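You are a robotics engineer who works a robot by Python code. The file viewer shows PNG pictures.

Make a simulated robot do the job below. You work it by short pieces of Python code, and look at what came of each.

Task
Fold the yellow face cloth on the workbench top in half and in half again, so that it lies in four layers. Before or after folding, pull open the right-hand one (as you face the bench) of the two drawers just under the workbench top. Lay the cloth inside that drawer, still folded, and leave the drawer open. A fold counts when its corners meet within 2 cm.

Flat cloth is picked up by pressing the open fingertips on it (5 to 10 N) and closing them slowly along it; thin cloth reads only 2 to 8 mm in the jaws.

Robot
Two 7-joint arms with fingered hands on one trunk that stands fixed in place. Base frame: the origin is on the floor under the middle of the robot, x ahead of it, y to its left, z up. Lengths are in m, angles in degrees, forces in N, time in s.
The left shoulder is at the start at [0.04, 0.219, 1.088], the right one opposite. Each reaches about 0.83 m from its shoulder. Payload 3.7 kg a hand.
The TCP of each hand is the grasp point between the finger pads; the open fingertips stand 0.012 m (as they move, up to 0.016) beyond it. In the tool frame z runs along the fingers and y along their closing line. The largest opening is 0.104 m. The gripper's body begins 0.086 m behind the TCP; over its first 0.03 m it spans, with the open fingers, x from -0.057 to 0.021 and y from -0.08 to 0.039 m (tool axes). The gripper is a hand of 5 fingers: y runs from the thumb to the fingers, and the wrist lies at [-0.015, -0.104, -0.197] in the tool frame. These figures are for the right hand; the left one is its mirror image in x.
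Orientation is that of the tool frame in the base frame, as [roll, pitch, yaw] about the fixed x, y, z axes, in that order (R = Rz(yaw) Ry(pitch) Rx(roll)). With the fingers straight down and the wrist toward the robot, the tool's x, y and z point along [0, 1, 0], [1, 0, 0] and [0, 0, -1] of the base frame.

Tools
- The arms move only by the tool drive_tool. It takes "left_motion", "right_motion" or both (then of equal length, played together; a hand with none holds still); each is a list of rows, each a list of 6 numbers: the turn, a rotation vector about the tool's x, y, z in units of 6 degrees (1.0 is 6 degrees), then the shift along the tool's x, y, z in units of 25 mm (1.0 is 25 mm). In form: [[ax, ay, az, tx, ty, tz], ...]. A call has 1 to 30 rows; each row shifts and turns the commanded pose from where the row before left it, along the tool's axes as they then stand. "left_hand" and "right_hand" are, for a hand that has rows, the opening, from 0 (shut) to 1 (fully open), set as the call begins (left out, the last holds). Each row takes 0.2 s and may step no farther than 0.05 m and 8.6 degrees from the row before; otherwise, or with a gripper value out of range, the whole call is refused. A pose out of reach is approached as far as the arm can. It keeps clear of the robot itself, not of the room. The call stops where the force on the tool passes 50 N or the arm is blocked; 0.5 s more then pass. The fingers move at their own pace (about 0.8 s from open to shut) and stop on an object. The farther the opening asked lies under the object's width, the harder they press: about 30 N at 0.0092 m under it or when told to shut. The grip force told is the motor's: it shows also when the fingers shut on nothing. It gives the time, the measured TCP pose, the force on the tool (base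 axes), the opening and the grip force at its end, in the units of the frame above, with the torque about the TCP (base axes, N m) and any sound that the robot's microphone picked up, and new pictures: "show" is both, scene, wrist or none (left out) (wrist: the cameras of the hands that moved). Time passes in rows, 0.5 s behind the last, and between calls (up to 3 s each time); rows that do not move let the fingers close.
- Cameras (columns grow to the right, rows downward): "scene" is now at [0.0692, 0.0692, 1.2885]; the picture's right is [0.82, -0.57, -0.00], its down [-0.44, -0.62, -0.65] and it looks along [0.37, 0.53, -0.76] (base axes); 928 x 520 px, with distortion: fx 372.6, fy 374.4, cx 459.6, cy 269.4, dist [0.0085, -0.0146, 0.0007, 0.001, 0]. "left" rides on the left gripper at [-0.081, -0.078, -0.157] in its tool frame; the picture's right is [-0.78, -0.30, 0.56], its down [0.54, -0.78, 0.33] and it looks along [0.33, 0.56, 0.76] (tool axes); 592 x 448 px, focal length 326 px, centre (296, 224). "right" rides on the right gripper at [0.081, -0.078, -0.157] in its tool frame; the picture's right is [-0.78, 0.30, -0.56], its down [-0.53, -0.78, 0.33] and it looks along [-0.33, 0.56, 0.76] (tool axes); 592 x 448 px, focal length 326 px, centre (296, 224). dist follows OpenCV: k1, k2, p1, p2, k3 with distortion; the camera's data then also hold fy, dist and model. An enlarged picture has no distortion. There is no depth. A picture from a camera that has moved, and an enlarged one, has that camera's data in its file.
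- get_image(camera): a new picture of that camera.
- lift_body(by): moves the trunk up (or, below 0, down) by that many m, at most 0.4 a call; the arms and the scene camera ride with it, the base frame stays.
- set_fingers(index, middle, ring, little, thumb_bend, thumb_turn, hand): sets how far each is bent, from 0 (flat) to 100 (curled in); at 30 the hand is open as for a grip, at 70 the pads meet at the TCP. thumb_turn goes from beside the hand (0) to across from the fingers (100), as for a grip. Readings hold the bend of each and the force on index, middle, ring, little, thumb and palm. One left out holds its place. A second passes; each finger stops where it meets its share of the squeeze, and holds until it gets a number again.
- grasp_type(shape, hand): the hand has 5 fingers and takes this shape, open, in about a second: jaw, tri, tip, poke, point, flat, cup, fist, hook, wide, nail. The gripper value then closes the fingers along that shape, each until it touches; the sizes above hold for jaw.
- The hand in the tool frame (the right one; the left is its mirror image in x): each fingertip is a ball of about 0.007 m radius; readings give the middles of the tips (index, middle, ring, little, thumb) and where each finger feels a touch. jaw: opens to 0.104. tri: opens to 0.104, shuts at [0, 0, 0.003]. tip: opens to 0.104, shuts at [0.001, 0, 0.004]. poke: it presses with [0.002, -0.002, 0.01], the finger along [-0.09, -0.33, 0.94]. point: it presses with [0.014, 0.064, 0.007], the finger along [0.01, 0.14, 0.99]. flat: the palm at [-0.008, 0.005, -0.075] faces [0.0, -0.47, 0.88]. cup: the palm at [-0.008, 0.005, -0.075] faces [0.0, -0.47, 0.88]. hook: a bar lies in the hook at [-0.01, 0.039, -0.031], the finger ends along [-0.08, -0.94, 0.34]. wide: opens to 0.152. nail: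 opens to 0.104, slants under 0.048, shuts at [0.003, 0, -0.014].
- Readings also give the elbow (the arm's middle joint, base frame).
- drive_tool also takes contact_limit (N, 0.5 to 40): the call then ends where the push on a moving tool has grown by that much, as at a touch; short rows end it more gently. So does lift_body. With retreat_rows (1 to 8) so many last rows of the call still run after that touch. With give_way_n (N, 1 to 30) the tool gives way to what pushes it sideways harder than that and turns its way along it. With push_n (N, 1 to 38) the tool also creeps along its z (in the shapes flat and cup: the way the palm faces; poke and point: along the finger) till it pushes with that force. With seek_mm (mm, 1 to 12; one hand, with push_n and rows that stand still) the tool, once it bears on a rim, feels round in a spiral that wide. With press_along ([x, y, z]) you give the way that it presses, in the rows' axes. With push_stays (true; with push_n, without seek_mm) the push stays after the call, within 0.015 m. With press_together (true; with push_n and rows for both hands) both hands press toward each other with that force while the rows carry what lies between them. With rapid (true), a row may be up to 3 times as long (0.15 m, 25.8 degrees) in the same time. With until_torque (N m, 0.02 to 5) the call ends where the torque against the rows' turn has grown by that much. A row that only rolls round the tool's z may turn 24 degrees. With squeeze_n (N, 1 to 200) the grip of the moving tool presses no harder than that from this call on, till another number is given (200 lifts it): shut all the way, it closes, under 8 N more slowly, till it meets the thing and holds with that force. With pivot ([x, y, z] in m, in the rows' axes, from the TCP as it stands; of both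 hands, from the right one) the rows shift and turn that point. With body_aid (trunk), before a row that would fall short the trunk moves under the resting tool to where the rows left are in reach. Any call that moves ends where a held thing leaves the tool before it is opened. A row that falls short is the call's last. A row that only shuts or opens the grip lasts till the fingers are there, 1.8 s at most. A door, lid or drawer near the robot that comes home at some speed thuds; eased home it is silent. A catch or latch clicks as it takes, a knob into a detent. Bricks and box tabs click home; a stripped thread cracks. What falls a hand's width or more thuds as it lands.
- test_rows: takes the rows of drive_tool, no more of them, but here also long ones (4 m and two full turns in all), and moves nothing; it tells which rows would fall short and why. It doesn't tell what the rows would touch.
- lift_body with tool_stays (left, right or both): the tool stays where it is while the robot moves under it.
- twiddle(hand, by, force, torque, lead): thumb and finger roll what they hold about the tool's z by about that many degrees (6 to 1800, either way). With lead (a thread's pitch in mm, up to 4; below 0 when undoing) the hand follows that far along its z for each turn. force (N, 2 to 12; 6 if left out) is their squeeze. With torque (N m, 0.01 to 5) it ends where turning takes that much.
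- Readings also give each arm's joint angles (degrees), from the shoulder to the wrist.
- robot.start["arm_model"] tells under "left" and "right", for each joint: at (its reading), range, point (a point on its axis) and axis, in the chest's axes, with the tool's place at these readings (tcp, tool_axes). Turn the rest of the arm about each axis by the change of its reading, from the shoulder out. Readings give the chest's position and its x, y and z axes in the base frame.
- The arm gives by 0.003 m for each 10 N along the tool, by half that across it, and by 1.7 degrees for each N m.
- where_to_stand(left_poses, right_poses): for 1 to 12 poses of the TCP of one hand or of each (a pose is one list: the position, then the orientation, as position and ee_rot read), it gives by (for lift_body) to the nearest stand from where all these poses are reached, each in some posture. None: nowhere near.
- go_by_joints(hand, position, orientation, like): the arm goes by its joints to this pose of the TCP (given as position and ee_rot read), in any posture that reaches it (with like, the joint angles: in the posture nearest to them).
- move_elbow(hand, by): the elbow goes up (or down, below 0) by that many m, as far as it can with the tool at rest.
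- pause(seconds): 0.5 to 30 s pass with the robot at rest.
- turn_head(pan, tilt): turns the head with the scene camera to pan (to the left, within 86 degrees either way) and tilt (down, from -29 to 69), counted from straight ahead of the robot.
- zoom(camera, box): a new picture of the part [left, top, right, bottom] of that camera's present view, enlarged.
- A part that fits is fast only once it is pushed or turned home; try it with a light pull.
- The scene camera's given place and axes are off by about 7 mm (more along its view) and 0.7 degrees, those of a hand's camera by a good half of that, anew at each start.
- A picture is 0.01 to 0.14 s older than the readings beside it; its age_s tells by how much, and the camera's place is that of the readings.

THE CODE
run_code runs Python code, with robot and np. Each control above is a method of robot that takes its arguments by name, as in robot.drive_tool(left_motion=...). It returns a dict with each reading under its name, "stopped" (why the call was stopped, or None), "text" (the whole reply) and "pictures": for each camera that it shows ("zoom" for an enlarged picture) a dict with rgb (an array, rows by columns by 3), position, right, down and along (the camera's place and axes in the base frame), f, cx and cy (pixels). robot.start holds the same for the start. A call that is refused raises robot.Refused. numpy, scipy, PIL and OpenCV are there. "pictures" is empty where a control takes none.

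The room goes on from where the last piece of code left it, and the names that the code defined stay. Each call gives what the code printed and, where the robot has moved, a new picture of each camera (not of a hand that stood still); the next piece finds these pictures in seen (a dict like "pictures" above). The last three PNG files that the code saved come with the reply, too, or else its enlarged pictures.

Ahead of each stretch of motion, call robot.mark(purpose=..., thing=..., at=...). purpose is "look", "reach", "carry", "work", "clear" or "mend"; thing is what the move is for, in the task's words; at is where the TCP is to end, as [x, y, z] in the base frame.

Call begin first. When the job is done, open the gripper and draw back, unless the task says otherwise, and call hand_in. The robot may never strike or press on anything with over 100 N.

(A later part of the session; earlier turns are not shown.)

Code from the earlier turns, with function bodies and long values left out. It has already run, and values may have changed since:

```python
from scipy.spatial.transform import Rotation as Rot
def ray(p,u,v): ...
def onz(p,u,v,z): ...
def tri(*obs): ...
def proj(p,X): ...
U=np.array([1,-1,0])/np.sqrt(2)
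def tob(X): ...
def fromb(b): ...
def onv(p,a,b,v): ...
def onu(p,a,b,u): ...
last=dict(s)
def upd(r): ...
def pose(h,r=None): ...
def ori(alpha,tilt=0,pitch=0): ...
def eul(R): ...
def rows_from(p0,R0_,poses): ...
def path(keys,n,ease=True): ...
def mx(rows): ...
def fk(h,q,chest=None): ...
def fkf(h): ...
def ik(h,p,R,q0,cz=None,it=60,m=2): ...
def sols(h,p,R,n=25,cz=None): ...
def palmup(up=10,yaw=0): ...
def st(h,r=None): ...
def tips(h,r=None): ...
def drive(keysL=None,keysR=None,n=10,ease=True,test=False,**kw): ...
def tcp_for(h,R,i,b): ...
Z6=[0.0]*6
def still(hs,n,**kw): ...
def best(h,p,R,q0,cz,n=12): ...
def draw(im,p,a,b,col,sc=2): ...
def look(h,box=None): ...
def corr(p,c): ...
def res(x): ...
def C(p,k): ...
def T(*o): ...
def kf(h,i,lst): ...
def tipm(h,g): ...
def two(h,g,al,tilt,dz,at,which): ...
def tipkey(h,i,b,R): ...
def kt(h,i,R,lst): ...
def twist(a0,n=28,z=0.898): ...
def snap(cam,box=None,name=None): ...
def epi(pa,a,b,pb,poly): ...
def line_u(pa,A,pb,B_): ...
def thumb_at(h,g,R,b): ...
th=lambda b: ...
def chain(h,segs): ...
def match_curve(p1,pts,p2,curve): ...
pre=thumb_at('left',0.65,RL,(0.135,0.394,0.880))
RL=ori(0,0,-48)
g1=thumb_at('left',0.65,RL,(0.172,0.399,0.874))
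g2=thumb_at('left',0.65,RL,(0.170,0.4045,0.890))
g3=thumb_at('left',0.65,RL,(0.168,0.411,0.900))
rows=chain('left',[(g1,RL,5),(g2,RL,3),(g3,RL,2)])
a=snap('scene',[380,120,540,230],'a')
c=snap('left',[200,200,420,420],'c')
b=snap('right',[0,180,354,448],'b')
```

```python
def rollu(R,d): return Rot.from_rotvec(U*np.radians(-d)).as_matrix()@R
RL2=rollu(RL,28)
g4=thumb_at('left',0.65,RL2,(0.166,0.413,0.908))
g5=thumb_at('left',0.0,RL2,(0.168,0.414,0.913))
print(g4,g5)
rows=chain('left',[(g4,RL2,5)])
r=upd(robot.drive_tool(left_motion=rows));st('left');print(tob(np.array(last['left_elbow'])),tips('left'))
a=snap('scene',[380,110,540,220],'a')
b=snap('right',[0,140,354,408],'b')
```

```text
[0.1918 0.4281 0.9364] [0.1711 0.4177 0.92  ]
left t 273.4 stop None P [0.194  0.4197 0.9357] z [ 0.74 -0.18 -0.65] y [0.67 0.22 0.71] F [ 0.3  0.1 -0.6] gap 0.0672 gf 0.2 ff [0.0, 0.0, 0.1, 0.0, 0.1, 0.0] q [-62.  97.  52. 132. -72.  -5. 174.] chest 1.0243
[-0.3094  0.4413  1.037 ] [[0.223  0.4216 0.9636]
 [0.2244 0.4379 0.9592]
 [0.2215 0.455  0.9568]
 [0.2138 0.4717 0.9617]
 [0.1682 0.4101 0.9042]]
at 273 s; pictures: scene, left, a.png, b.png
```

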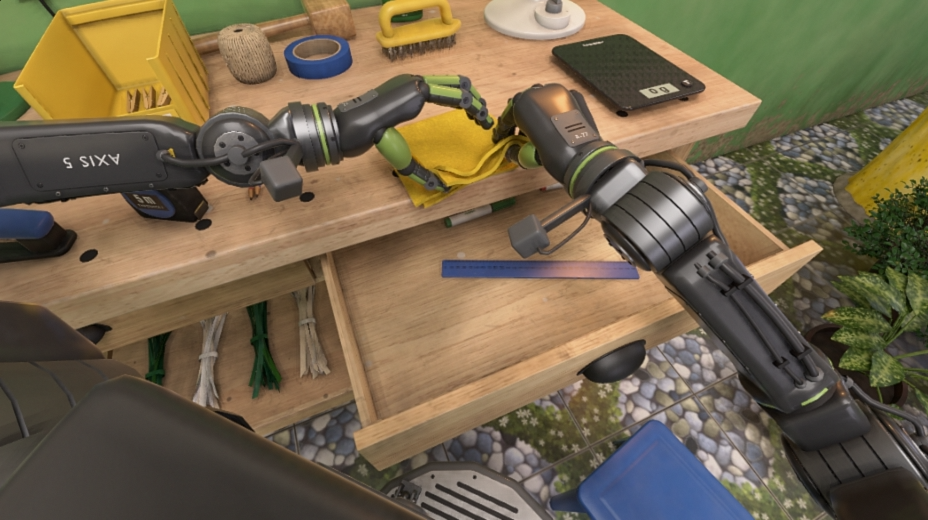

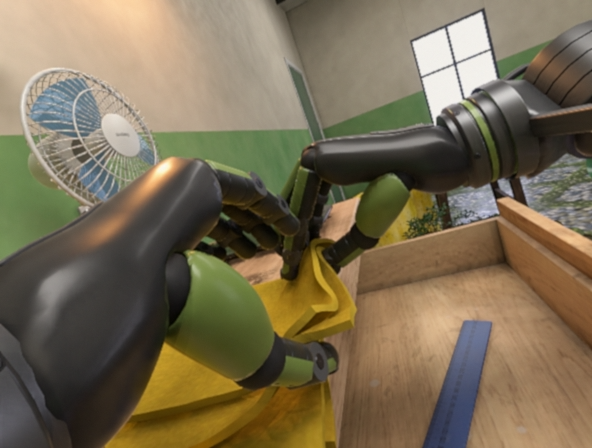

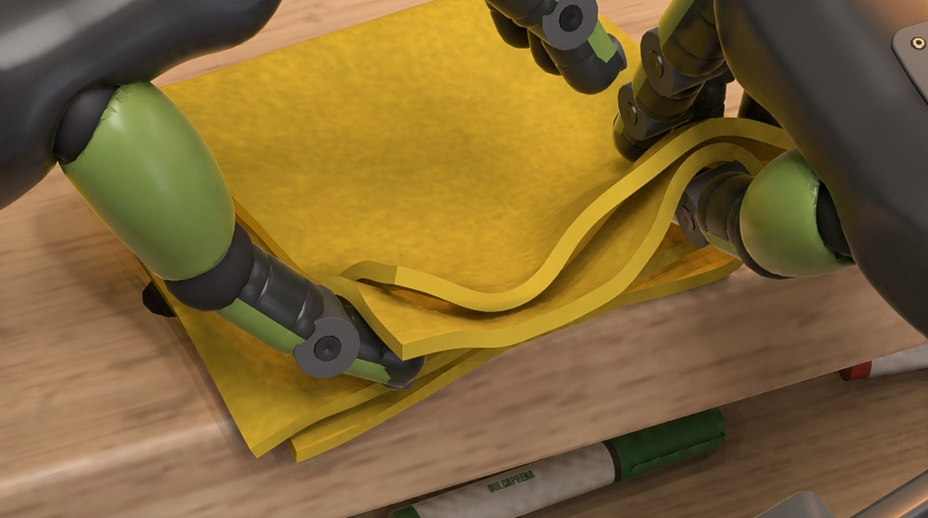

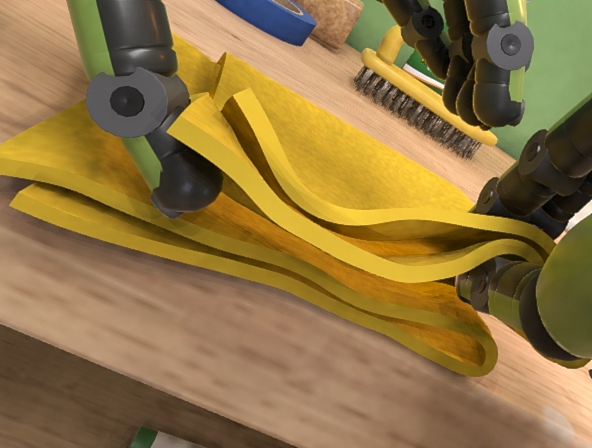

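```python
print(r['text'])
print('Tb',T((a,403,352),(b,172,126)),'Bb',T((a,397,273),(b,239,94)))
qL=np.array(last['left_joint angles'],float)
pL,QL=pose('left')
for nm,Rt in [('same',QL),('p-35 roll17',rollu(ori(0,0,-35),17)),('p-35 roll45',rollu(ori(0,0,-35),45)),('a20 p-35',ori(20,0,-35)),('a30 p-30',ori(30,0,-30)),('a30 p-30 r20',rollu(ori(30,0,-30),20))]:
    qq=qL.copy();print(nm)
    for p_,R_ in path([(0,pL,QL),(0.2,fromb((0.17,0.417,0.92)),QL),(0.5,fromb((0.155,0.46,0.97)),QL),(1,fromb((0.15,0.56,1.02)),Rt)],6,False):
        qq,e,P=ik('left',p_,R_,qq,m=0);print('  ',tob(p_).round(3),round(e,4),qq.round(),tob(P[3]).round(3),tob(P[5]).round(3))
```

```text
t: 273.4
left_position: [0.434, 0.1596, 0.9357]
left_ee_rot: [132.4, 16.4, 45.6]
left_ft_force: [0.3, -0.1, -0.6]
left_torque: [-0.01, 0.02, 0.02]
left_finger_gap: 0.0672
left_grasp_force: 0.2
left_shape: jaw
left_bend: [44.0, 44.0, 44.0, 44.0, 44.0, 99.0]
left_finger forces: [0.0, 0.0, 0.1, 0.0, 0.1, 0.0]
left_fingertips: [[-0.0064, 0.0396, 0.0031], [0.0105, 0.041, 0.004], [0.0276, 0.041, 0.0003], [0.0423, 0.0429, -0.0117], [-0.0001, -0.0417, 0.003]]
left_joint angles: [-62.4, 96.8, 52.2, 131.8, -71.5, -5.1, 173.5]
left_elbow: [0.0933, 0.5308, 1.037]
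left hand out of reach, approached as far as the arm can: row 4 (row 4: joint 1, 7 at its end (1 is at the shoulder); short by 0.005 m and 6.0 degrees)
right_position: [0.493, 0.1285, 0.9232]
right_ee_rot: [132.1, 0.2, 136.8]
right_ft_force: [-0.5, -0.3, 0.1]
right_torque: [-0.03, -0.03, 0.02]
right_finger_gap: 0.0004
right_grasp_force: 7.5
right_shape: jaw
right_bend: [69.0, 70.0, 72.0, 72.0, 70.0, 100.0]
right_finger forces: [0.1, 0.0, 0.1, 0.0, 0.0, 0.0]
right_fingertips: [[0.0063, 0.0046, 0.0052], [-0.0106, 0.0041, 0.0049], [-0.0277, 0.0008, 0.0002], [-0.043, 0.0021, -0.0118], [-0.0007, -0.0115, 0.0041]]
right_joint angles: [49.9, 15.3, -55.2, 114.5, 14.5, -47.0, 36.2]
right_elbow: [0.2846, -0.2863, 0.8347]
left joints allow a turn about the tool's z of: [0.0, 0.0]
trunk travel left (down, up): [-0.263, 0.208]
chest position: [0.0008, 0.0015, 1.0243]
chest axes: [[1.0, 0.0, -0.0008], [0.0, 1.0, -0.0015], [0.0008, 0.0015, 1.0]]
head pan, tilt: [22.0, 53.9]
Tb (array([0.1623, 0.3902, 0.9222]), [0.0005, 0.0005]) Bb (array([0.1677, 0.4079, 0.9301]), [0.0009, 0.0009])
same
   [0.173 0.415 0.92 ] 0.0045 [-66.  92.  53. 135. -74.  -5. 172.] [-0.331  0.426  1.025] [-0.043  0.438  0.972]
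   [0.162 0.432 0.937] 0.0002 [-30.  87.  22. 131. -20.   6. 119.] [-0.343  0.415  1.008] [-0.054  0.46   0.986]
   [0.155 0.46  0.97 ] 0.0001 [-37.  87.  38. 126. -32.  14. 136.] [-0.345  0.414  1.012] [-0.061  0.488  1.019]
   [0.15  0.489 0.99 ] 0.0001 [-35.  88.  39. 120. -28.  19. 135.] [-0.342  0.417  1.019] [-0.066  0.517  1.04 ]
   [0.149 0.523 1.007] 0.0001 [-34.  92.  38. 112. -18.  24. 128.] [-0.332  0.425  1.037] [-0.068  0.55   1.057]
   [0.15 0.56 1.02] 0.0 [-37.  97.  40. 103.  -7.  29. 119.] [-0.317  0.435  1.06 ] [-0.066  0.588  1.069]
p-35 roll17
   [0.173 0.415 0.92 ] 0.0045 [-66.  92.  53. 135. -74.  -5. 172.] [-0.331  0.426  1.025] [-0.043  0.438  0.972]
   [0.162 0.432 0.937] 0.0002 [-30.  87.  22. 131. -20.   6. 119.] [-0.343  0.415  1.008] [-0.054  0.46   0.986]
   [0.155 0.46  0.97 ] 0.0001 [-37.  87.  38. 126. -32.  14. 136.] [-0.345  0.414  1.012] [-0.061  0.488  1.019]
   [0.15  0.489 0.99 ] 0.0001 [-37.  91.  42. 118. -34.  23. 143.] [-0.336  0.422  1.03 ] [-0.061  0.522  1.055]
   [0.149 0.523 1.007] 0.0 [-36.  97.  44. 108. -28.  32. 141.] [-0.32   0.434  1.057] [-0.057  0.561  1.086]
   [0.15 0.56 1.02] 0.0002 [-39. 104.  45.  96. -22.  40. 137.] [-0.295  0.446  1.087] [-0.049  0.604  1.113]
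p-35 roll45
   [0.173 0.415 0.92 ] 0.0045 [-66.  92.  53. 135. -74.  -5. 172.] [-0.331  0.426  1.025] [-0.043  0.438  0.972]
   [0.162 0.432 0.937] 0.0002 [-30.  87.  22. 131. -20.   6. 119.] [-0.343  0.415  1.008] [-0.054  0.46   0.986]
   [0.155 0.46  0.97 ] 0.0001 [-37.  87.  38. 126. -32.  14. 136.] [-0.345  0.414  1.012] [-0.061  0.488  1.019]
   [0.15  0.489 0.99 ] 0.0001 [-36.  92.  39. 116. -23.  25. 141.] [-0.333  0.425  1.034] [-0.061  0.535  1.047]
   [0.149 0.523 1.007] 0.0 [-38.  99.  40. 103. -11.  36. 141.] [-0.311  0.439  1.067] [-0.057  0.587  1.068]
   [0.15 0.56 1.02] 0.0 [-44. 108.  40.  87.   0.  49. 142.] [-0.274  0.455  1.097] [-0.049  0.642  1.081]
a20 p-35
   [0.173 0.415 0.92 ] 0.0045 [-66.  92.  53. 135. -74.  -5. 172.] [-0.331  0.426  1.025] [-0.043  0.438  0.972]
   [0.162 0.432 0.937] 0.0002 [-30.  87.  22. 131. -20.   6. 119.] [-0.343  0.415  1.008] [-0.054  0.46   0.986]
   [0.155 0.46  0.97 ] 0.0001 [-37.  87.  38. 126. -32.  14. 136.] [-0.345  0.414  1.012] [-0.061  0.488  1.019]
   [0.15  0.489 0.99 ] 0.0011 [-56.  88.  64. 125. -67.  18. 172.] [-0.344  0.416  1.023] [-0.063  0.492  1.059]
   [0.149 0.523 1.007] 0.0001 [  5. 107.  -2. 122. -60.   8. 172.] [-0.333  0.405  1.121] [-0.056  0.497  1.095]
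   [0.15 0.56 1.02] 0.0 [ -1. 121.  -0. 118. -54.   3. 172.] [-0.303  0.39   1.19 ] [-0.042  0.506  1.122]
a30 p-30
   [0.173 0.415 0.92 ] 0.0045 [-66.  92.  53. 135. -74.  -5. 172.] [-0.331  0.426  1.025] [-0.043  0.438  0.972]
   [0.162 0.432 0.937] 0.0002 [-30.  87.  22. 131. -20.   6. 119.] [-0.343  0.415  1.008] [-0.054  0.46   0.986]
   [0.155 0.46  0.97 ] 0.0001 [-37.  87.  38. 126. -32.  14. 136.] [-0.345  0.414  1.012] [-0.061  0.488  1.019]
   [0.15  0.489 0.99 ] 0.0124 [-66.  88.  74. 124. -66.  19. 172.] [-0.344  0.415  1.024] [-0.064  0.495  1.06 ]
   [0.149 0.523 1.007] 0.0002 [  2. 125.  -6. 126. -46.  -4. 172.] [-0.303  0.376  1.206] [-0.046  0.477  1.107]
   [0.15 0.56 1.02] 0.0 [ -3. 143.  -6. 121. -35.  -8. 172.] [-0.242  0.342  1.276] [-0.021  0.479  1.139]
a30 p-30 r20
   [0.173 0.415 0.92 ] 0.0045 [-66.  92.  53. 135. -74.  -5. 172.] [-0.331  0.426  1.025] [-0.043  0.438  0.972]
   [0.162 0.432 0.937] 0.0002 [-30.  87.  22. 131. -20.   6. 119.] [-0.343  0.415  1.008] [-0.054  0.46   0.986]
   [0.155 0.46  0.97 ] 0.0001 [-37.  87.  38. 126. -32.  14. 136.] [-0.345  0.414  1.012] [-0.061  0.488  1.019]
   [0.15  0.489 0.99 ] 0.0109 [-66.  89.  75. 122. -59.  22. 172.] [-0.34   0.419  1.027] [-0.062  0.505  1.064]
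   [0.149 0.523 1.007] 0.0 [ -0. 118.   1. 119. -38.  11. 172.] [-0.311  0.395  1.174] [-0.045  0.504  1.118]
   [0.15 0.56 1.02] 0.0 [ -6. 132.   2. 110. -25.  15. 172.] [-0.263  0.377  1.237] [-0.021  0.524  1.159]
at 273 s; pictures: none, as the robot has not moved
```

```python
print(robot.test_rows(left_motion=[Z6])['text'])
print([fromb(t).round(3) for t in tips('left')])
```

```text
every row is in reach
left fingertips at the last pose, as now bent (base frame): [[0.457, 0.14, 0.964], [0.469, 0.152, 0.96], [0.478, 0.166, 0.957], [0.484, 0.183, 0.963], [0.409, 0.171, 0.905]]
[array([0.456, 0.14 , 0.964]), array([0.468, 0.151, 0.959]), array([0.478, 0.165, 0.957]), array([0.485, 0.182, 0.962]), array([0.409, 0.171, 0.904])]
at 273 s; pictures: scene
```

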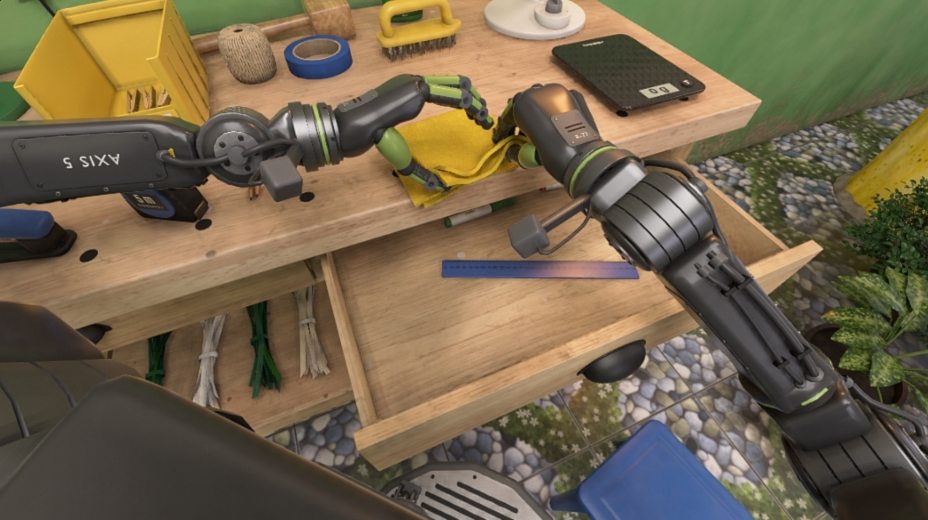

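```python
RL2=rollu(ori(0,0,-45),13)
g5=thumb_at('left',0.0,RL2,(0.169,0.415,0.909));print(g5)
rows=chain('left',[(g5,RL2,7),(g5,RL2,2)])
t=robot.test_rows(left_motion=rows)['text'];print(t)
if t.startswith('every row'):
    r=upd(robot.drive_tool(left_motion=rows,left_hand=0,squeeze_n=7.5));st('left')
    still(['left'],2,left_hand=0,squeeze_n=7.5)
    print(tob(np.array(last['left_elbow'])),tips('left'))
    a=snap('scene',[380,110,540,220],'a')
    b=snap('right',[0,140,354,408],'b')
    c=snap('left',[200,200,420,420],'c')
```

```text
[0.1725 0.4167 0.9166]
every row is in reach
left fingertips at the last pose, as now bent (base frame): [[0.439, 0.151, 0.943], [0.451, 0.162, 0.94], [0.461, 0.176, 0.939], [0.467, 0.193, 0.946], [0.392, 0.187, 0.886]]
left t 275.7 stop None P [0.1744 0.4159 0.9178] z [ 0.71 -0.15 -0.69] y [0.7  0.17 0.69] F [-0.9  0.2 -0.6] gap 0.012 gf 0.0 ff [0.0, 0.1, 0.0, 0.0, 0.0, 0.0] q [-63.  92.  52. 134. -74.  -1. 170.] chest 1.0243
left t 276.9 stop None P [0.1744 0.4162 0.9176] z [ 0.71 -0.15 -0.69] y [0.7  0.17 0.69] F [ 0.5 -0.1 -0.1] gap 0.0 gf 7.4 ff [0.0, 0.0, 0.1, 0.0, 0.1, 0.0] q [-63.  92.  52. 134. -74.  -1. 170.] chest 1.0243
[-0.3253  0.4284  1.0282] [[0.1837 0.4095 0.9198]
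 [0.183  0.4284 0.9155]
 [0.1741 0.4431 0.9107]
 [0.167  0.46   0.9172]
 [0.1711 0.4132 0.9082]]
at 277 s; pictures: scene, left, a.png, b.png, c.png
```

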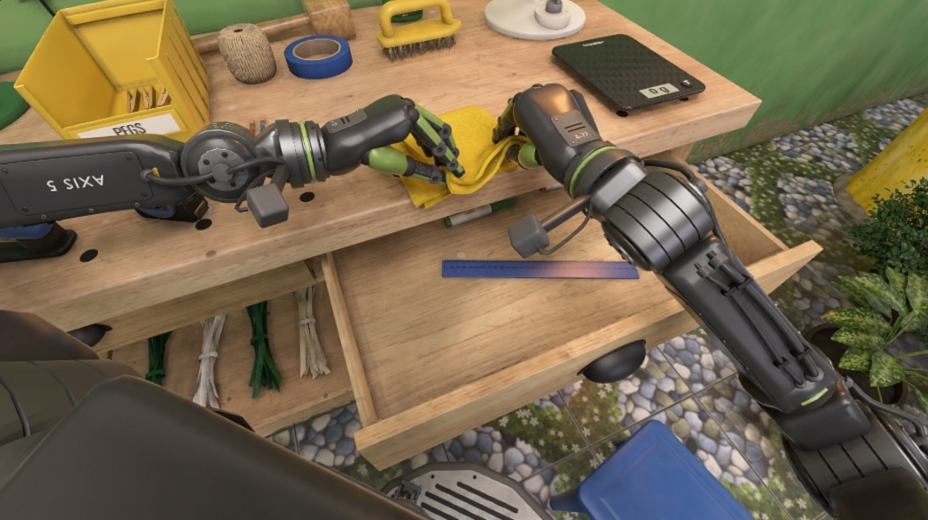

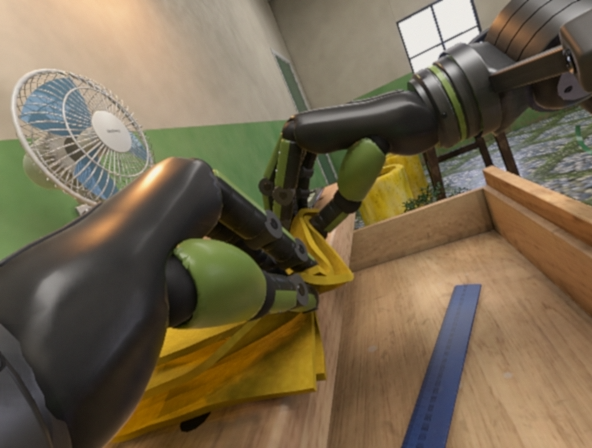

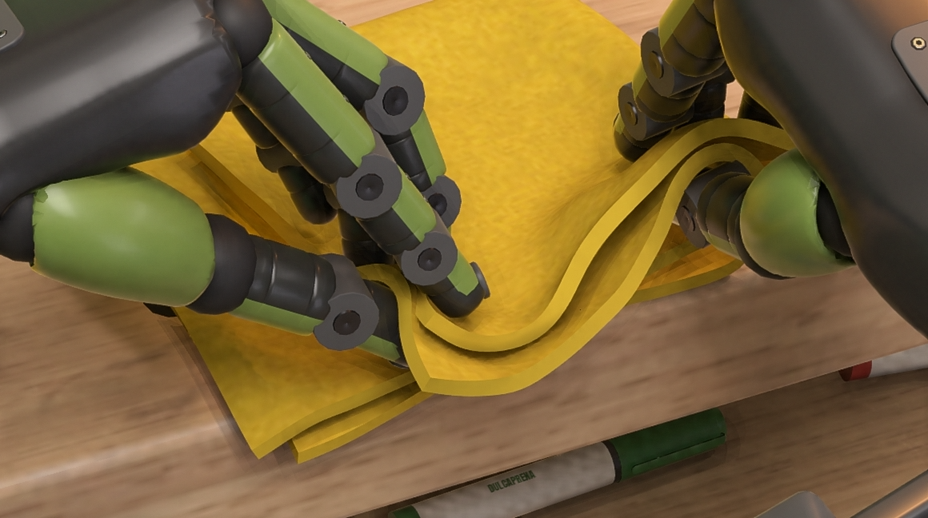

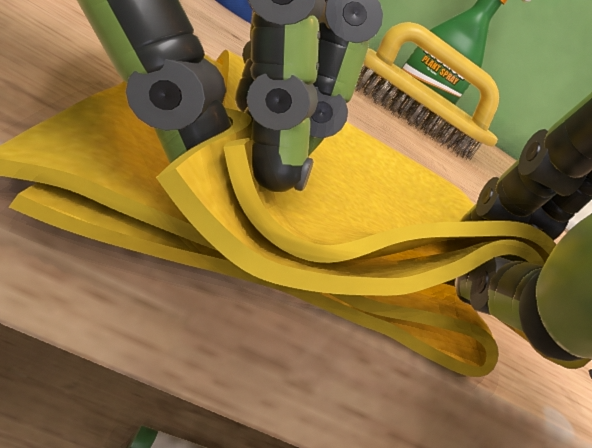

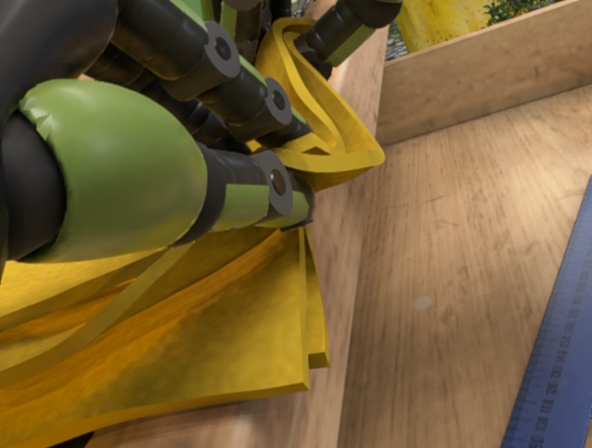

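```python
print('Tb',T((a,421,385),(b,166,172),(c,380,158)),'Bb',T((a,420,317),(b,236,147)))
print('Ta',T((a,257,453),(b,-2,158),(c,308,387)),'Ba',T((a,297,458),(b,14,198),(c,328,363)))
pL,QL=pose('left');pR,QR=pose('right')
RLt=rollu(ori(0,0,-38),42);RRt=ori(92,0,-20)
kL=[(0.3,(0.160,0.452,0.965),rollu(ori(0,0,-40),16)),(0.65,(0.152,0.51,1.002),rollu(ori(0,0,-38),30)),(1,(0.149,0.562,1.012),RLt)]
kR=[(0.3,(0.247,0.462,0.968),ori(92,0,-42)),(0.65,(0.240,0.514,1.003),ori(92,0,-30)),(1,(0.237,0.562,1.012),RRt)]
drive(keysL=kL,keysR=kR,n=16,test=True)
```

```text
Tb (array([0.1656, 0.384 , 0.9155]), [0.0014, 0.0009, 0.001]) Bb (array([0.1729, 0.405 , 0.9187]), [0.0003, 0.0003])
Ta (array([0.1304, 0.4122, 0.8835]), [0.001, 0.0018, 0.0008]) Ba (array([0.1395, 0.4089, 0.8802]), [0.0002, 0.0001, 0.0001])
left hand would fall short: row 1 (row 1: joint 1, 7 at its end (1 is at the shoulder); short by 0.009 m and 1.0 degrees; another posture of the arm reaches the last pose; with body_aid the robot looks for a place from which the rows are in reach)
left fingertips at the last pose, as now bent (base frame): [[0.507, 0.282, 1.016], [0.515, 0.294, 1.003], [0.517, 0.307, 0.992], [0.527, 0.325, 0.991], [0.497, 0.291, 1.005]]
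right fingertips at the last pose, as now bent (base frame): [[0.565, 0.238, 1.009], [0.576, 0.226, 1.009], [0.585, 0.21, 1.012], [0.595, 0.198, 1.024], [0.559, 0.222, 1.005]]
at 277 s; pictures: scene
```

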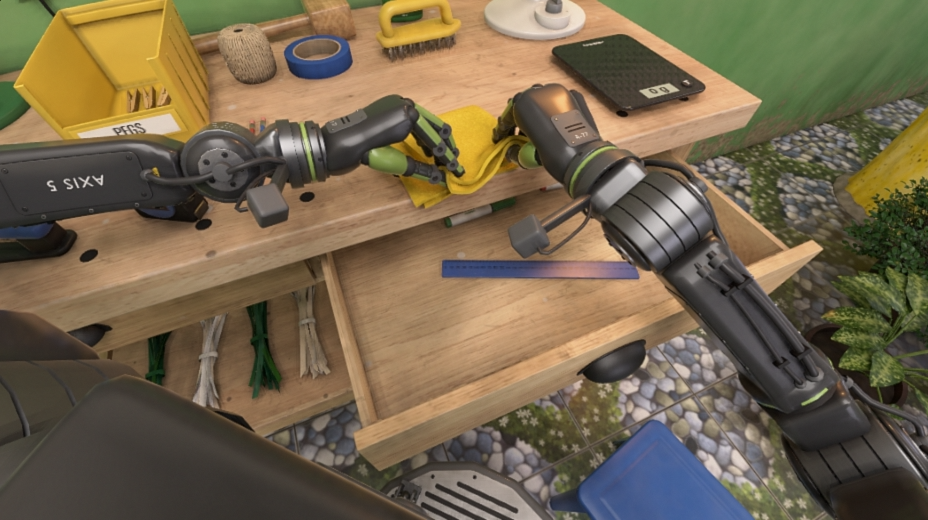

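```python
pL,QL=pose('left')
RL3=rollu(ori(0,0,-45),6)
rows=chain('left',[(tob(pL)+np.array([-0.003,0.014,0.001]),RL3,3)])
t=robot.test_rows(left_motion=rows)['text'];print(t)
if t.startswith('every row'):
    upd(robot.drive_tool(left_motion=rows));st('left');print(last['left_bend'],tips('left'))
    upd(robot.set_fingers(hand='left',index=60,middle=60,ring=60,little=60));print(last['left_bend'],tips('left'))
    upd(robot.set_fingers(hand='left',thumb_turn=89));print(last['left_bend'],tips('left'))
    a=snap('scene',[380,110,540,220],'a')
    b=snap('right',[0,140,354,408],'b')
    c=snap('left',[200,200,420,420],'c')
```

```text
left hand would fall short: row 1 (row 1: joint 1, 7 at its end (1 is at the shoulder); short by 0.007 m and 2.0 degrees; another posture of the arm reaches the last pose; with body_aid the robot looks for a place from which the rows are in reach)
left fingertips at the last pose, as now bent (base frame): [[0.427, 0.173, 0.92], [0.439, 0.188, 0.918], [0.444, 0.204, 0.914], [0.451, 0.22, 0.923], [0.422, 0.186, 0.909]]
at 277 s; pictures: scene
```

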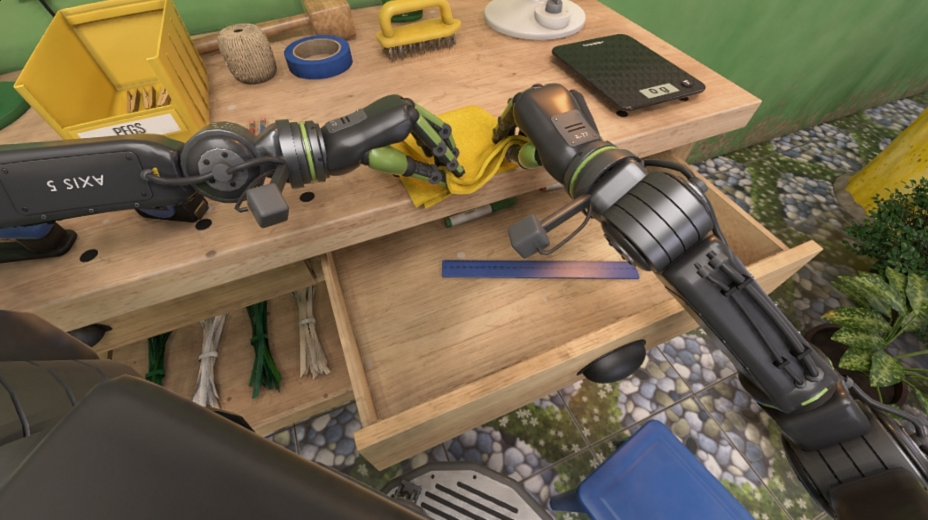

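```python
for pit,ro,al,d in [(-38,6,0,(-0.003,0.014,0.001)),(-38,13,0,(-0.003,0.014,0.001)),(-50,10,0,(-0.003,0.014,0.001)),(-45,0,0,(-0.003,0.014,0.001)),(-40,8,-5,(-0.003,0.014,0.001)),(-45,13,-5,(-0.003,0.014,0.001)),(-45,13,0,(-0.0,0.014,0.008)),(-45,13,0,(0.005,0.014,0.0)),(-45,8,3,(0,0.014,0.002))]:
    Rx_=rollu(ori(al,0,pit),ro)
    rows=chain('left',[(tob(pL)+np.array(d),Rx_,3)])
    print(pit,ro,al,d,robot.test_rows(left_motion=rows)['text'].split('\n')[0][:140])
```

```text
-38 6 0 (-0.003, 0.014, 0.001) every row is in reach
-38 13 0 (-0.003, 0.014, 0.001) left hand would fall short: row 1 (row 1: joint 1, 7 at its end (1 is at the shoulder); short by 0.007 m and 3.0 degrees; another posture of
-50 10 0 (-0.003, 0.014, 0.001) left hand would fall short: row 1, 3 (row 1: joint 1, 7 at its end (1 is at the shoulder); short by 0.007 m and 2.0 degrees; another posture
-45 0 0 (-0.003, 0.014, 0.001) left hand would fall short: row 3 (row 3: joint 1, 7 at its end (1 is at the shoulder); short by 0.006 m and 4.0 degrees; another posture of
-40 8 -5 (-0.003, 0.014, 0.001) left hand would fall short: row 1, 2, 3 (row 1: joint 1, 7 at its end (1 is at the shoulder); short by 0.007 m and 3.0 degrees; another post
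-45 13 -5 (-0.003, 0.014, 0.001) left hand would fall short: row 1, 2, 3 (row 1: joint 1, 7 at its end (1 is at the shoulder); short by 0.007 m and 3.0 degrees; another post
-45 13 0 (-0.0, 0.014, 0.008) left hand would fall short: row 1, 3 (row 1: joint 1, 7 at its end (1 is at the shoulder); short by 0.007 m and 1.0 degrees; another posture
-45 13 0 (0.005, 0.014, 0.0) left hand would fall short: row 1, 3 (row 1: joint 1, 7 at its end (1 is at the shoulder); short by 0.006 m and 1.0 degrees; another posture
-45 8 3 (0, 0.014, 0.002) every row is in reach
at 277 s; pictures: scene
```

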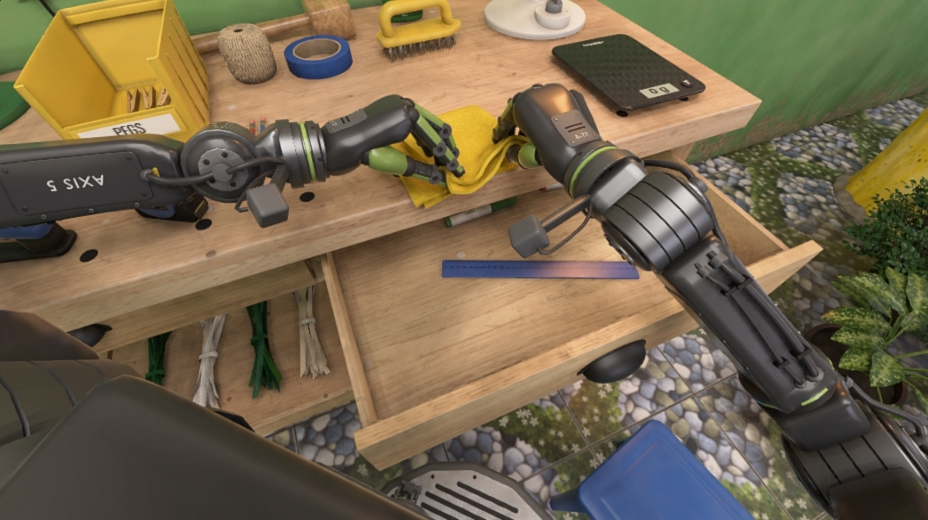

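```python
RL3=rollu(ori(0,0,-38),6)
rows=chain('left',[(tob(pL)+np.array([-0.003,0.014,0.001]),RL3,3)])
r=upd(robot.drive_tool(left_motion=rows));st('left');print([l for l in r['text'].split('\n') if 'reach' in l],last['left_bend'],tips('left'),tob(np.array(last['left_elbow'])))
if r['stopped'] is None and 'out of reach' not in r['text']:
    upd(robot.set_fingers(hand='left',index=61,middle=61,ring=61,little=61));print(last['left_bend'],tips('left'))
    upd(robot.set_fingers(hand='left',thumb_turn=89));print(last['left_bend'],tips('left'))
a=snap('scene',[380,110,540,220],'a')
b=snap('right',[0,140,354,408],'b')
c=snap('left',[200,200,420,420],'c')
```

```text
left t 278.2 stop None P [0.1704 0.4308 0.9176] z [ 0.62 -0.09 -0.78] y [0.79 0.05 0.62] F [-0.1 -0.5  0.2] gap 0.0 gf 7.1 ff [0.0, 0.1, 0.1, 0.0, 0.1, 0.1] q [-61.  93.  55. 131. -72.  10. 165.] chest 1.0277
[] [65.0, 69.0, 72.0, 72.0, 32.0, 100.0] [[0.1807 0.4234 0.9183]
 [0.1794 0.4427 0.916 ]
 [0.1709 0.4583 0.9141]
 [0.1656 0.4745 0.9233]
 [0.1676 0.4284 0.9087]] [-0.326   0.4332  1.0364]
[54.0, 59.0, 70.0, 70.0, 32.0, 100.0] [[0.1911 0.4256 0.9239]
 [0.1889 0.4417 0.9244]
 [0.1751 0.4591 0.9184]
 [0.17   0.4751 0.927 ]
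 [0.1746 0.4304 0.9176]]
[51.0, 60.0, 65.0, 63.0, 70.0, 100.0] [[0.1953 0.4253 0.9274]
 [0.1898 0.4439 0.9247]
 [0.1821 0.4581 0.9233]
 [0.1793 0.4763 0.9345]
 [0.1758 0.428  0.9211]]
at 281 s; pictures: scene, left, a.png, b.png, c.png
```

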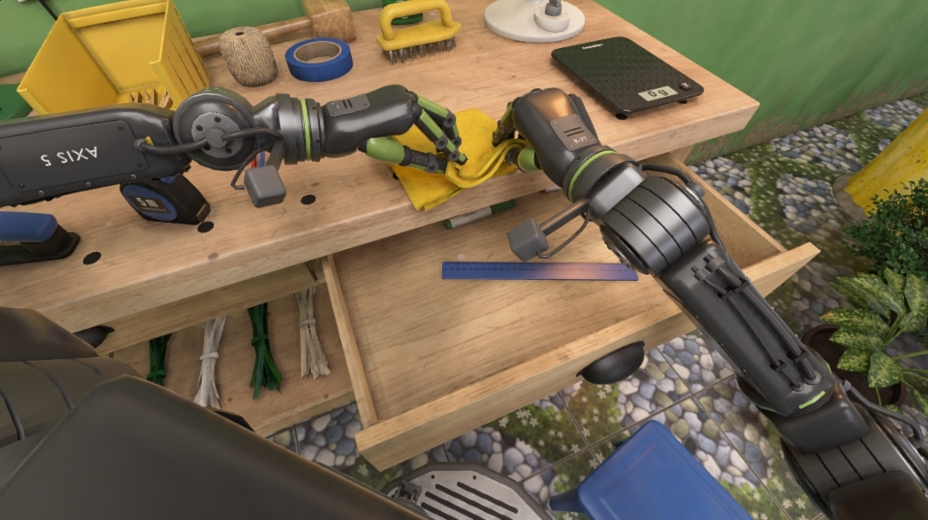

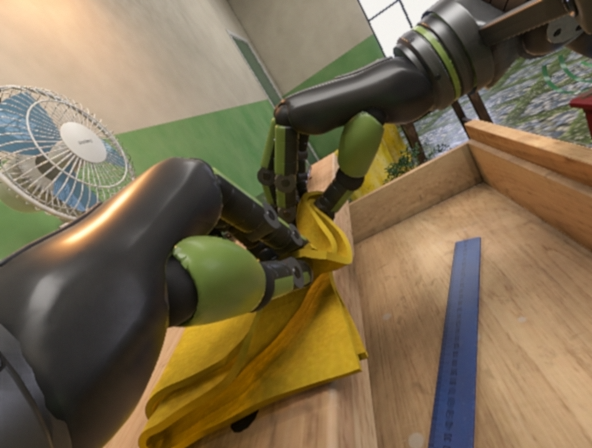

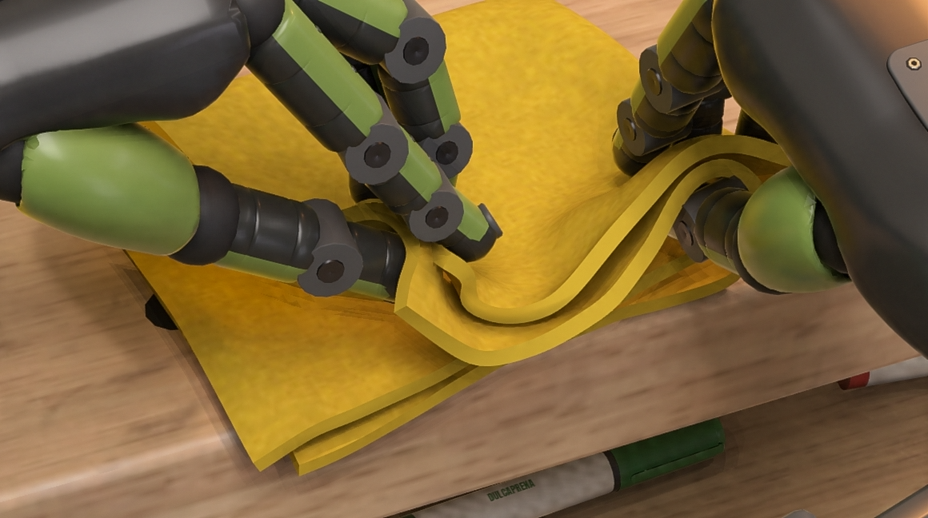

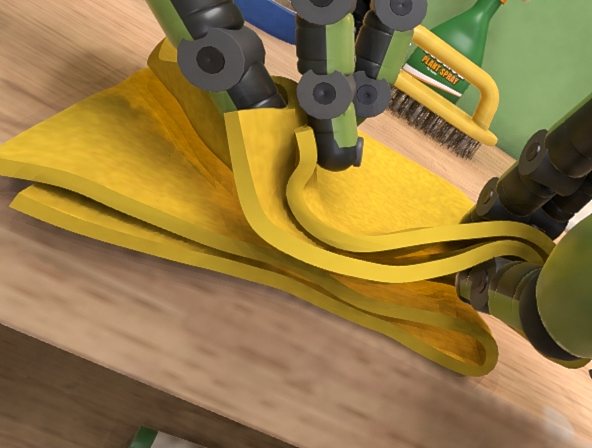

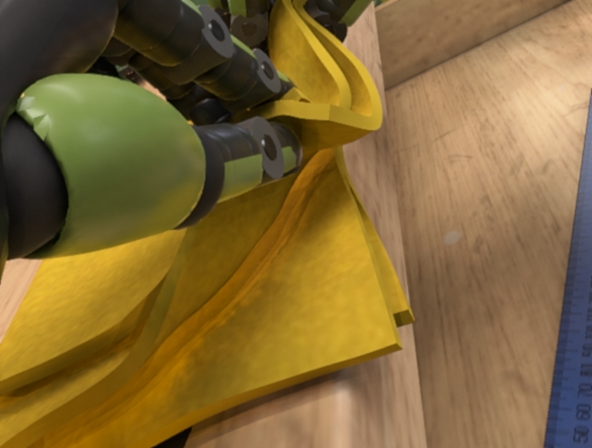

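```python
print('\n'.join(l for l in last['text'].split('\n') if not l.startswith(('right','chest','head','trunk'))))
print('Tb',T((a,399,309),(b,232,113),(c,377,120)),'Bb',T((a,441,254),(b,303,131)))
```

```text
t: 281.0
left_position: [0.4252, 0.184, 0.9178]
left_ee_rot: [141.7, 6.0, 44.1]
left_ft_force: [-0.1, -0.9, 0.2]
left_mean force: [-0.18, 0.14, 0.06]
left_torque: [-0.02, 0.0, 0.0]
left_finger_gap: 0.0047
left_grasp_force: 0.0
left_shape: fingers
left_bend: [51.0, 60.0, 65.0, 63.0, 70.0, 100.0]
left_finger forces: [0.0, 0.0, 0.0, 0.0, 0.0, 0.1]
left_fingertips: [[-0.0061, 0.0251, 0.0083], [0.0126, 0.0201, 0.0053], [0.0268, 0.0139, 0.0003], [0.0437, 0.0195, -0.0118], [-0.003, 0.006, 0.0009]]
left_joint angles: [-60.8, 93.4, 55.0, 131.0, -72.4, 9.7, 165.3]
left_elbow: [0.0758, 0.5368, 1.0364]
Tb (array([0.167 , 0.4   , 0.9259]), [0.0043, 0.0022, 0.0057]) Bb (array([0.1842, 0.4205, 0.9265]), [0.0006, 0.0006])
at 281 s; pictures: none, as the robot has not moved
```

```python
upd(robot.set_fingers(hand='left',thumb_bend=60,thumb_turn=65));print(last['left_bend'],last['left_fingertips'],tips('left'))
a=snap('scene',[380,110,540,220],'a')
b=snap('right',[0,140,354,408],'b')
c=snap('left',[200,200,420,420],'c')
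```

```text
[51.0, 61.0, 61.0, 61.0, 76.0, 95.0] [[-0.0061, 0.0251, 0.0083], [0.011, 0.0185, 0.0042], [0.0268, 0.0194, 0.0005], [0.0418, 0.0212, -0.0117], [-0.0127, -0.0009, 0.0004]] [[0.1952 0.4253 0.9274]
 [0.1878 0.4424 0.9248]
 [0.1865 0.4585 0.9266]
 [0.1806 0.4746 0.9356]
 [0.1698 0.4181 0.9183]]
at 282 s; pictures: scene, left, a.png, b.png, c.png
```

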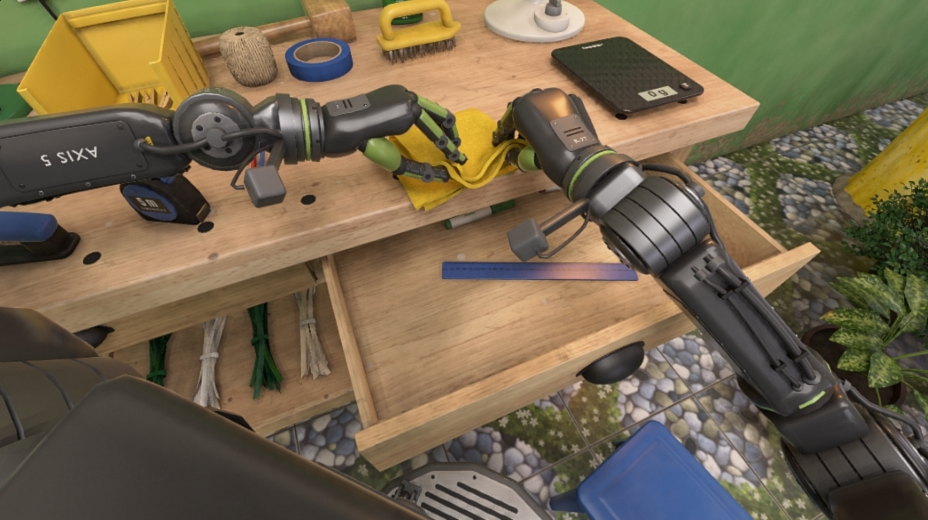

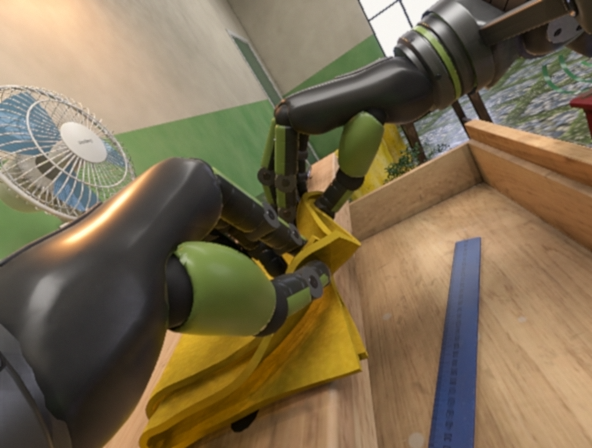

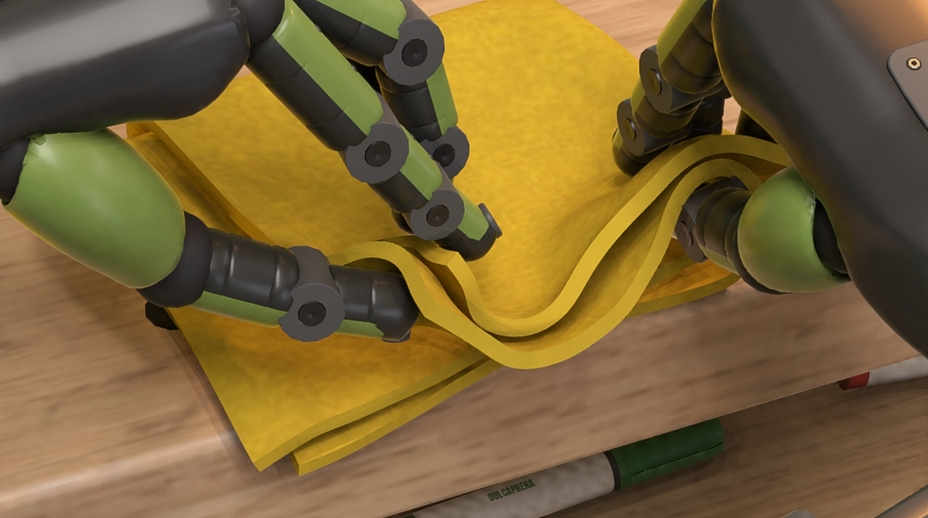

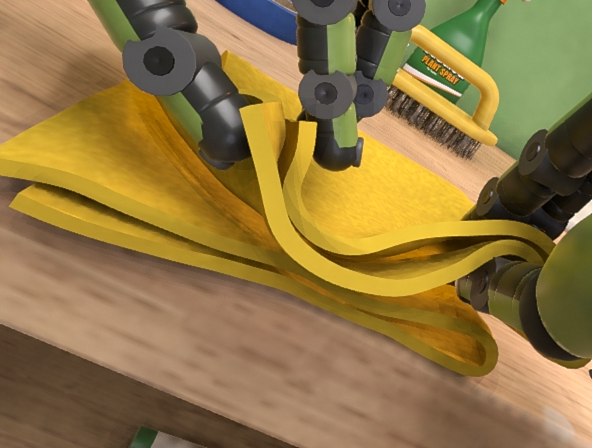

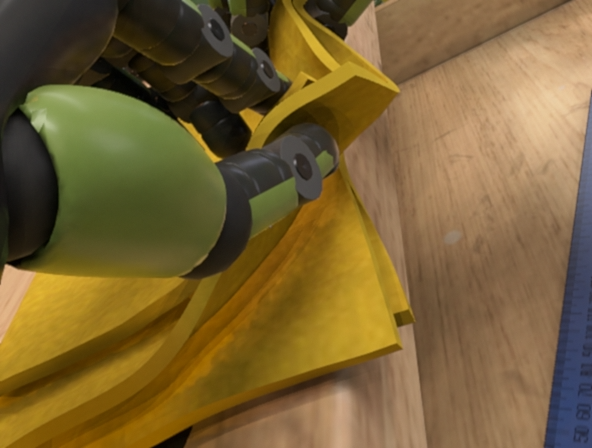

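```python
upd(robot.set_fingers(hand='left',index=69,middle=65));print(last['left_bend'],last['left_fingertips'],last['left_finger_gap'],last['left_grasp_force'])
b1=snap('right',[0,140,354,408],None);a1=snap('scene',[380,110,540,220],'a1')
upd(robot.set_fingers(hand='left',thumb_turn=100));print(last['left_bend'],last['left_fingertips'],last['left_finger_gap'],last['left_grasp_force'],tips('left'))
a=snap('scene',[380,110,540,220],'a')
b=snap('right',[0,140,354,408],'b')
c=snap('left',[200,200,420,420],None)
```

```text
[53.0, 65.0, 61.0, 61.0, 61.0, 93.0] [[-0.0069, 0.0222, 0.0076], [0.0104, 0.0139, 0.0039], [0.0268, 0.0194, 0.0005], [0.0418, 0.0212, -0.0117], [-0.0142, -0.0218, 0.0032]] 0.0302 0.1
[53.0, 65.0, 61.0, 61.0, 60.0, 100.0] [[-0.0069, 0.0222, 0.0076], [0.0104, 0.0139, 0.0039], [0.0268, 0.0194, 0.0005], [0.0418, 0.0212, -0.0117], [-0.0009, -0.0214, 0.003]] 0.0286 0.0 [[0.1925 0.4244 0.9263]
 [0.184  0.4416 0.9222]
 [0.1865 0.4585 0.9266]
 [0.1806 0.4746 0.9356]
 [0.1555 0.4285 0.9024]]
at 285 s; pictures: scene, left, a1.png, a.png, b.png
```

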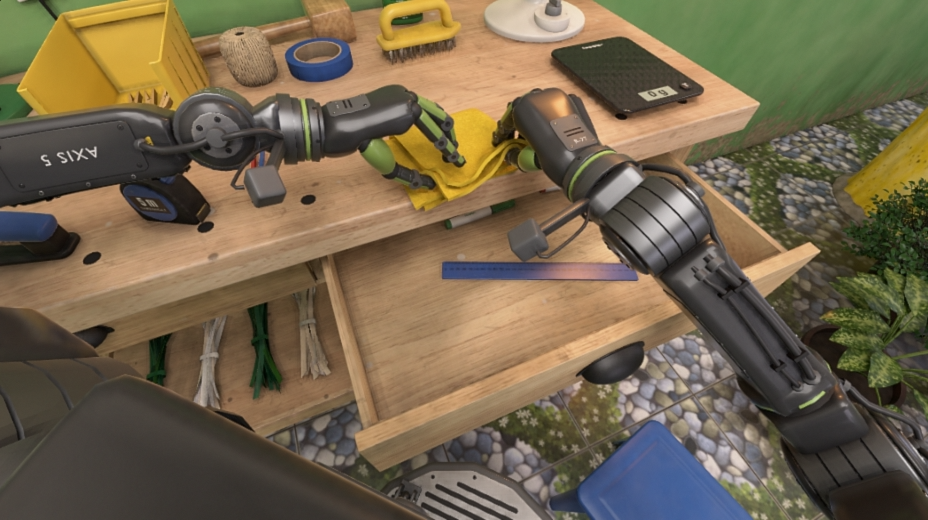

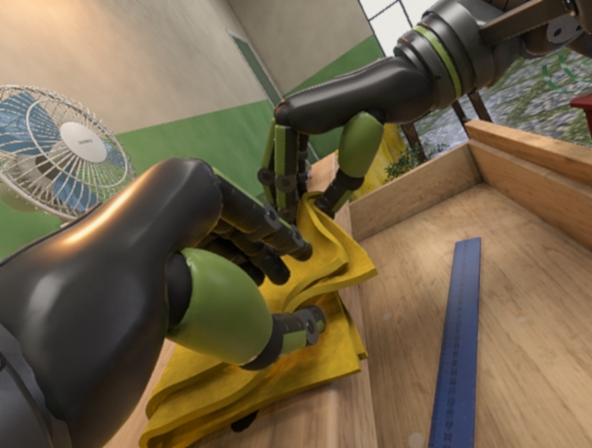

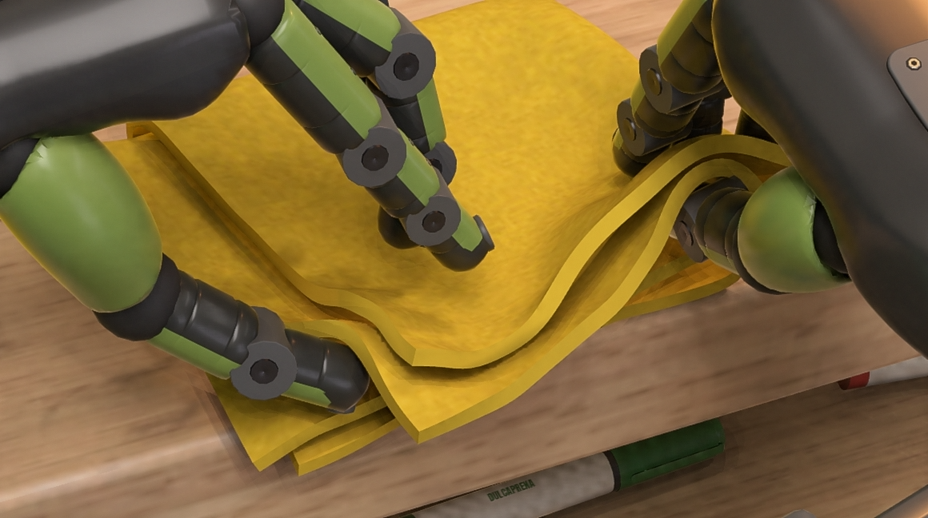

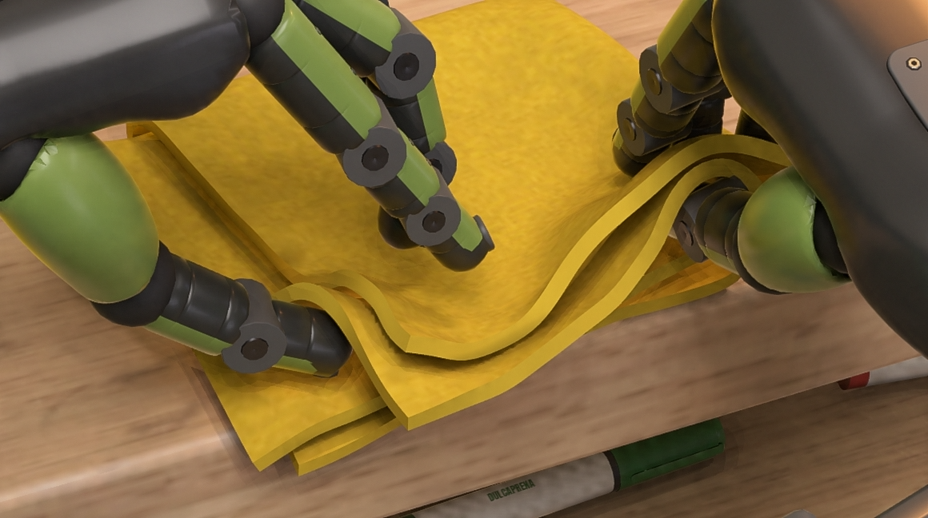

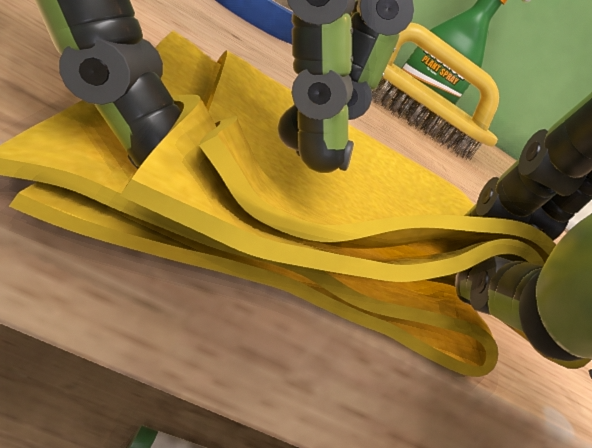

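```python
c=snap('left',[200,200,420,420],'c')
print('Tb',T((a,407,422),(b,125,193)),'Bb',T((a,407,343),(b,203,148)))
print('Tb left edge');match_curve(a,[(375,375),(345,322),(310,285),(285,290)],b,[(131,180),(150,155),(170,130),(182,108),(178,97)])
print('Bb left edge');match_curve(a,[(385,308),(355,280),(330,273)],b,[(206,142),(215,128),(225,120),(236,118)])
print('Bb end');match_curve(a,[(460,353),(520,335),(560,275)],b,[(203,148),(235,195),(275,225),(330,236),(400,228),(470,222)])
```

```text
Tb (array([0.1621, 0.3888, 0.9056]), [0.0006, 0.0006]) Bb (array([0.1682, 0.4042, 0.9159]), [0.001, 0.001])
Tb left edge
(375, 375) [0.1596 0.4029 0.9107] 0.0
(345, 322) [0.1573 0.4176 0.9162] 0.0004
(310, 285) [0.1548 0.44   0.9094] 0.0023
(285, 290) [0.1518 0.4489 0.9045] 0.0002
Bb left edge
(385, 308) [0.1672 0.4147 0.9201] 0.0
(355, 280) [0.1663 0.434  0.9146] 0.0
(330, 273) [0.1636 0.446  0.9087] 0.0
Bb end
(460, 353) [0.1835 0.4055 0.9076] 0.0
(520, 335) [0.1986 0.4026 0.9107] 0.0
(560, 275) [0.2152 0.415  0.9151] 0.0
at 285 s; pictures: c.png
```

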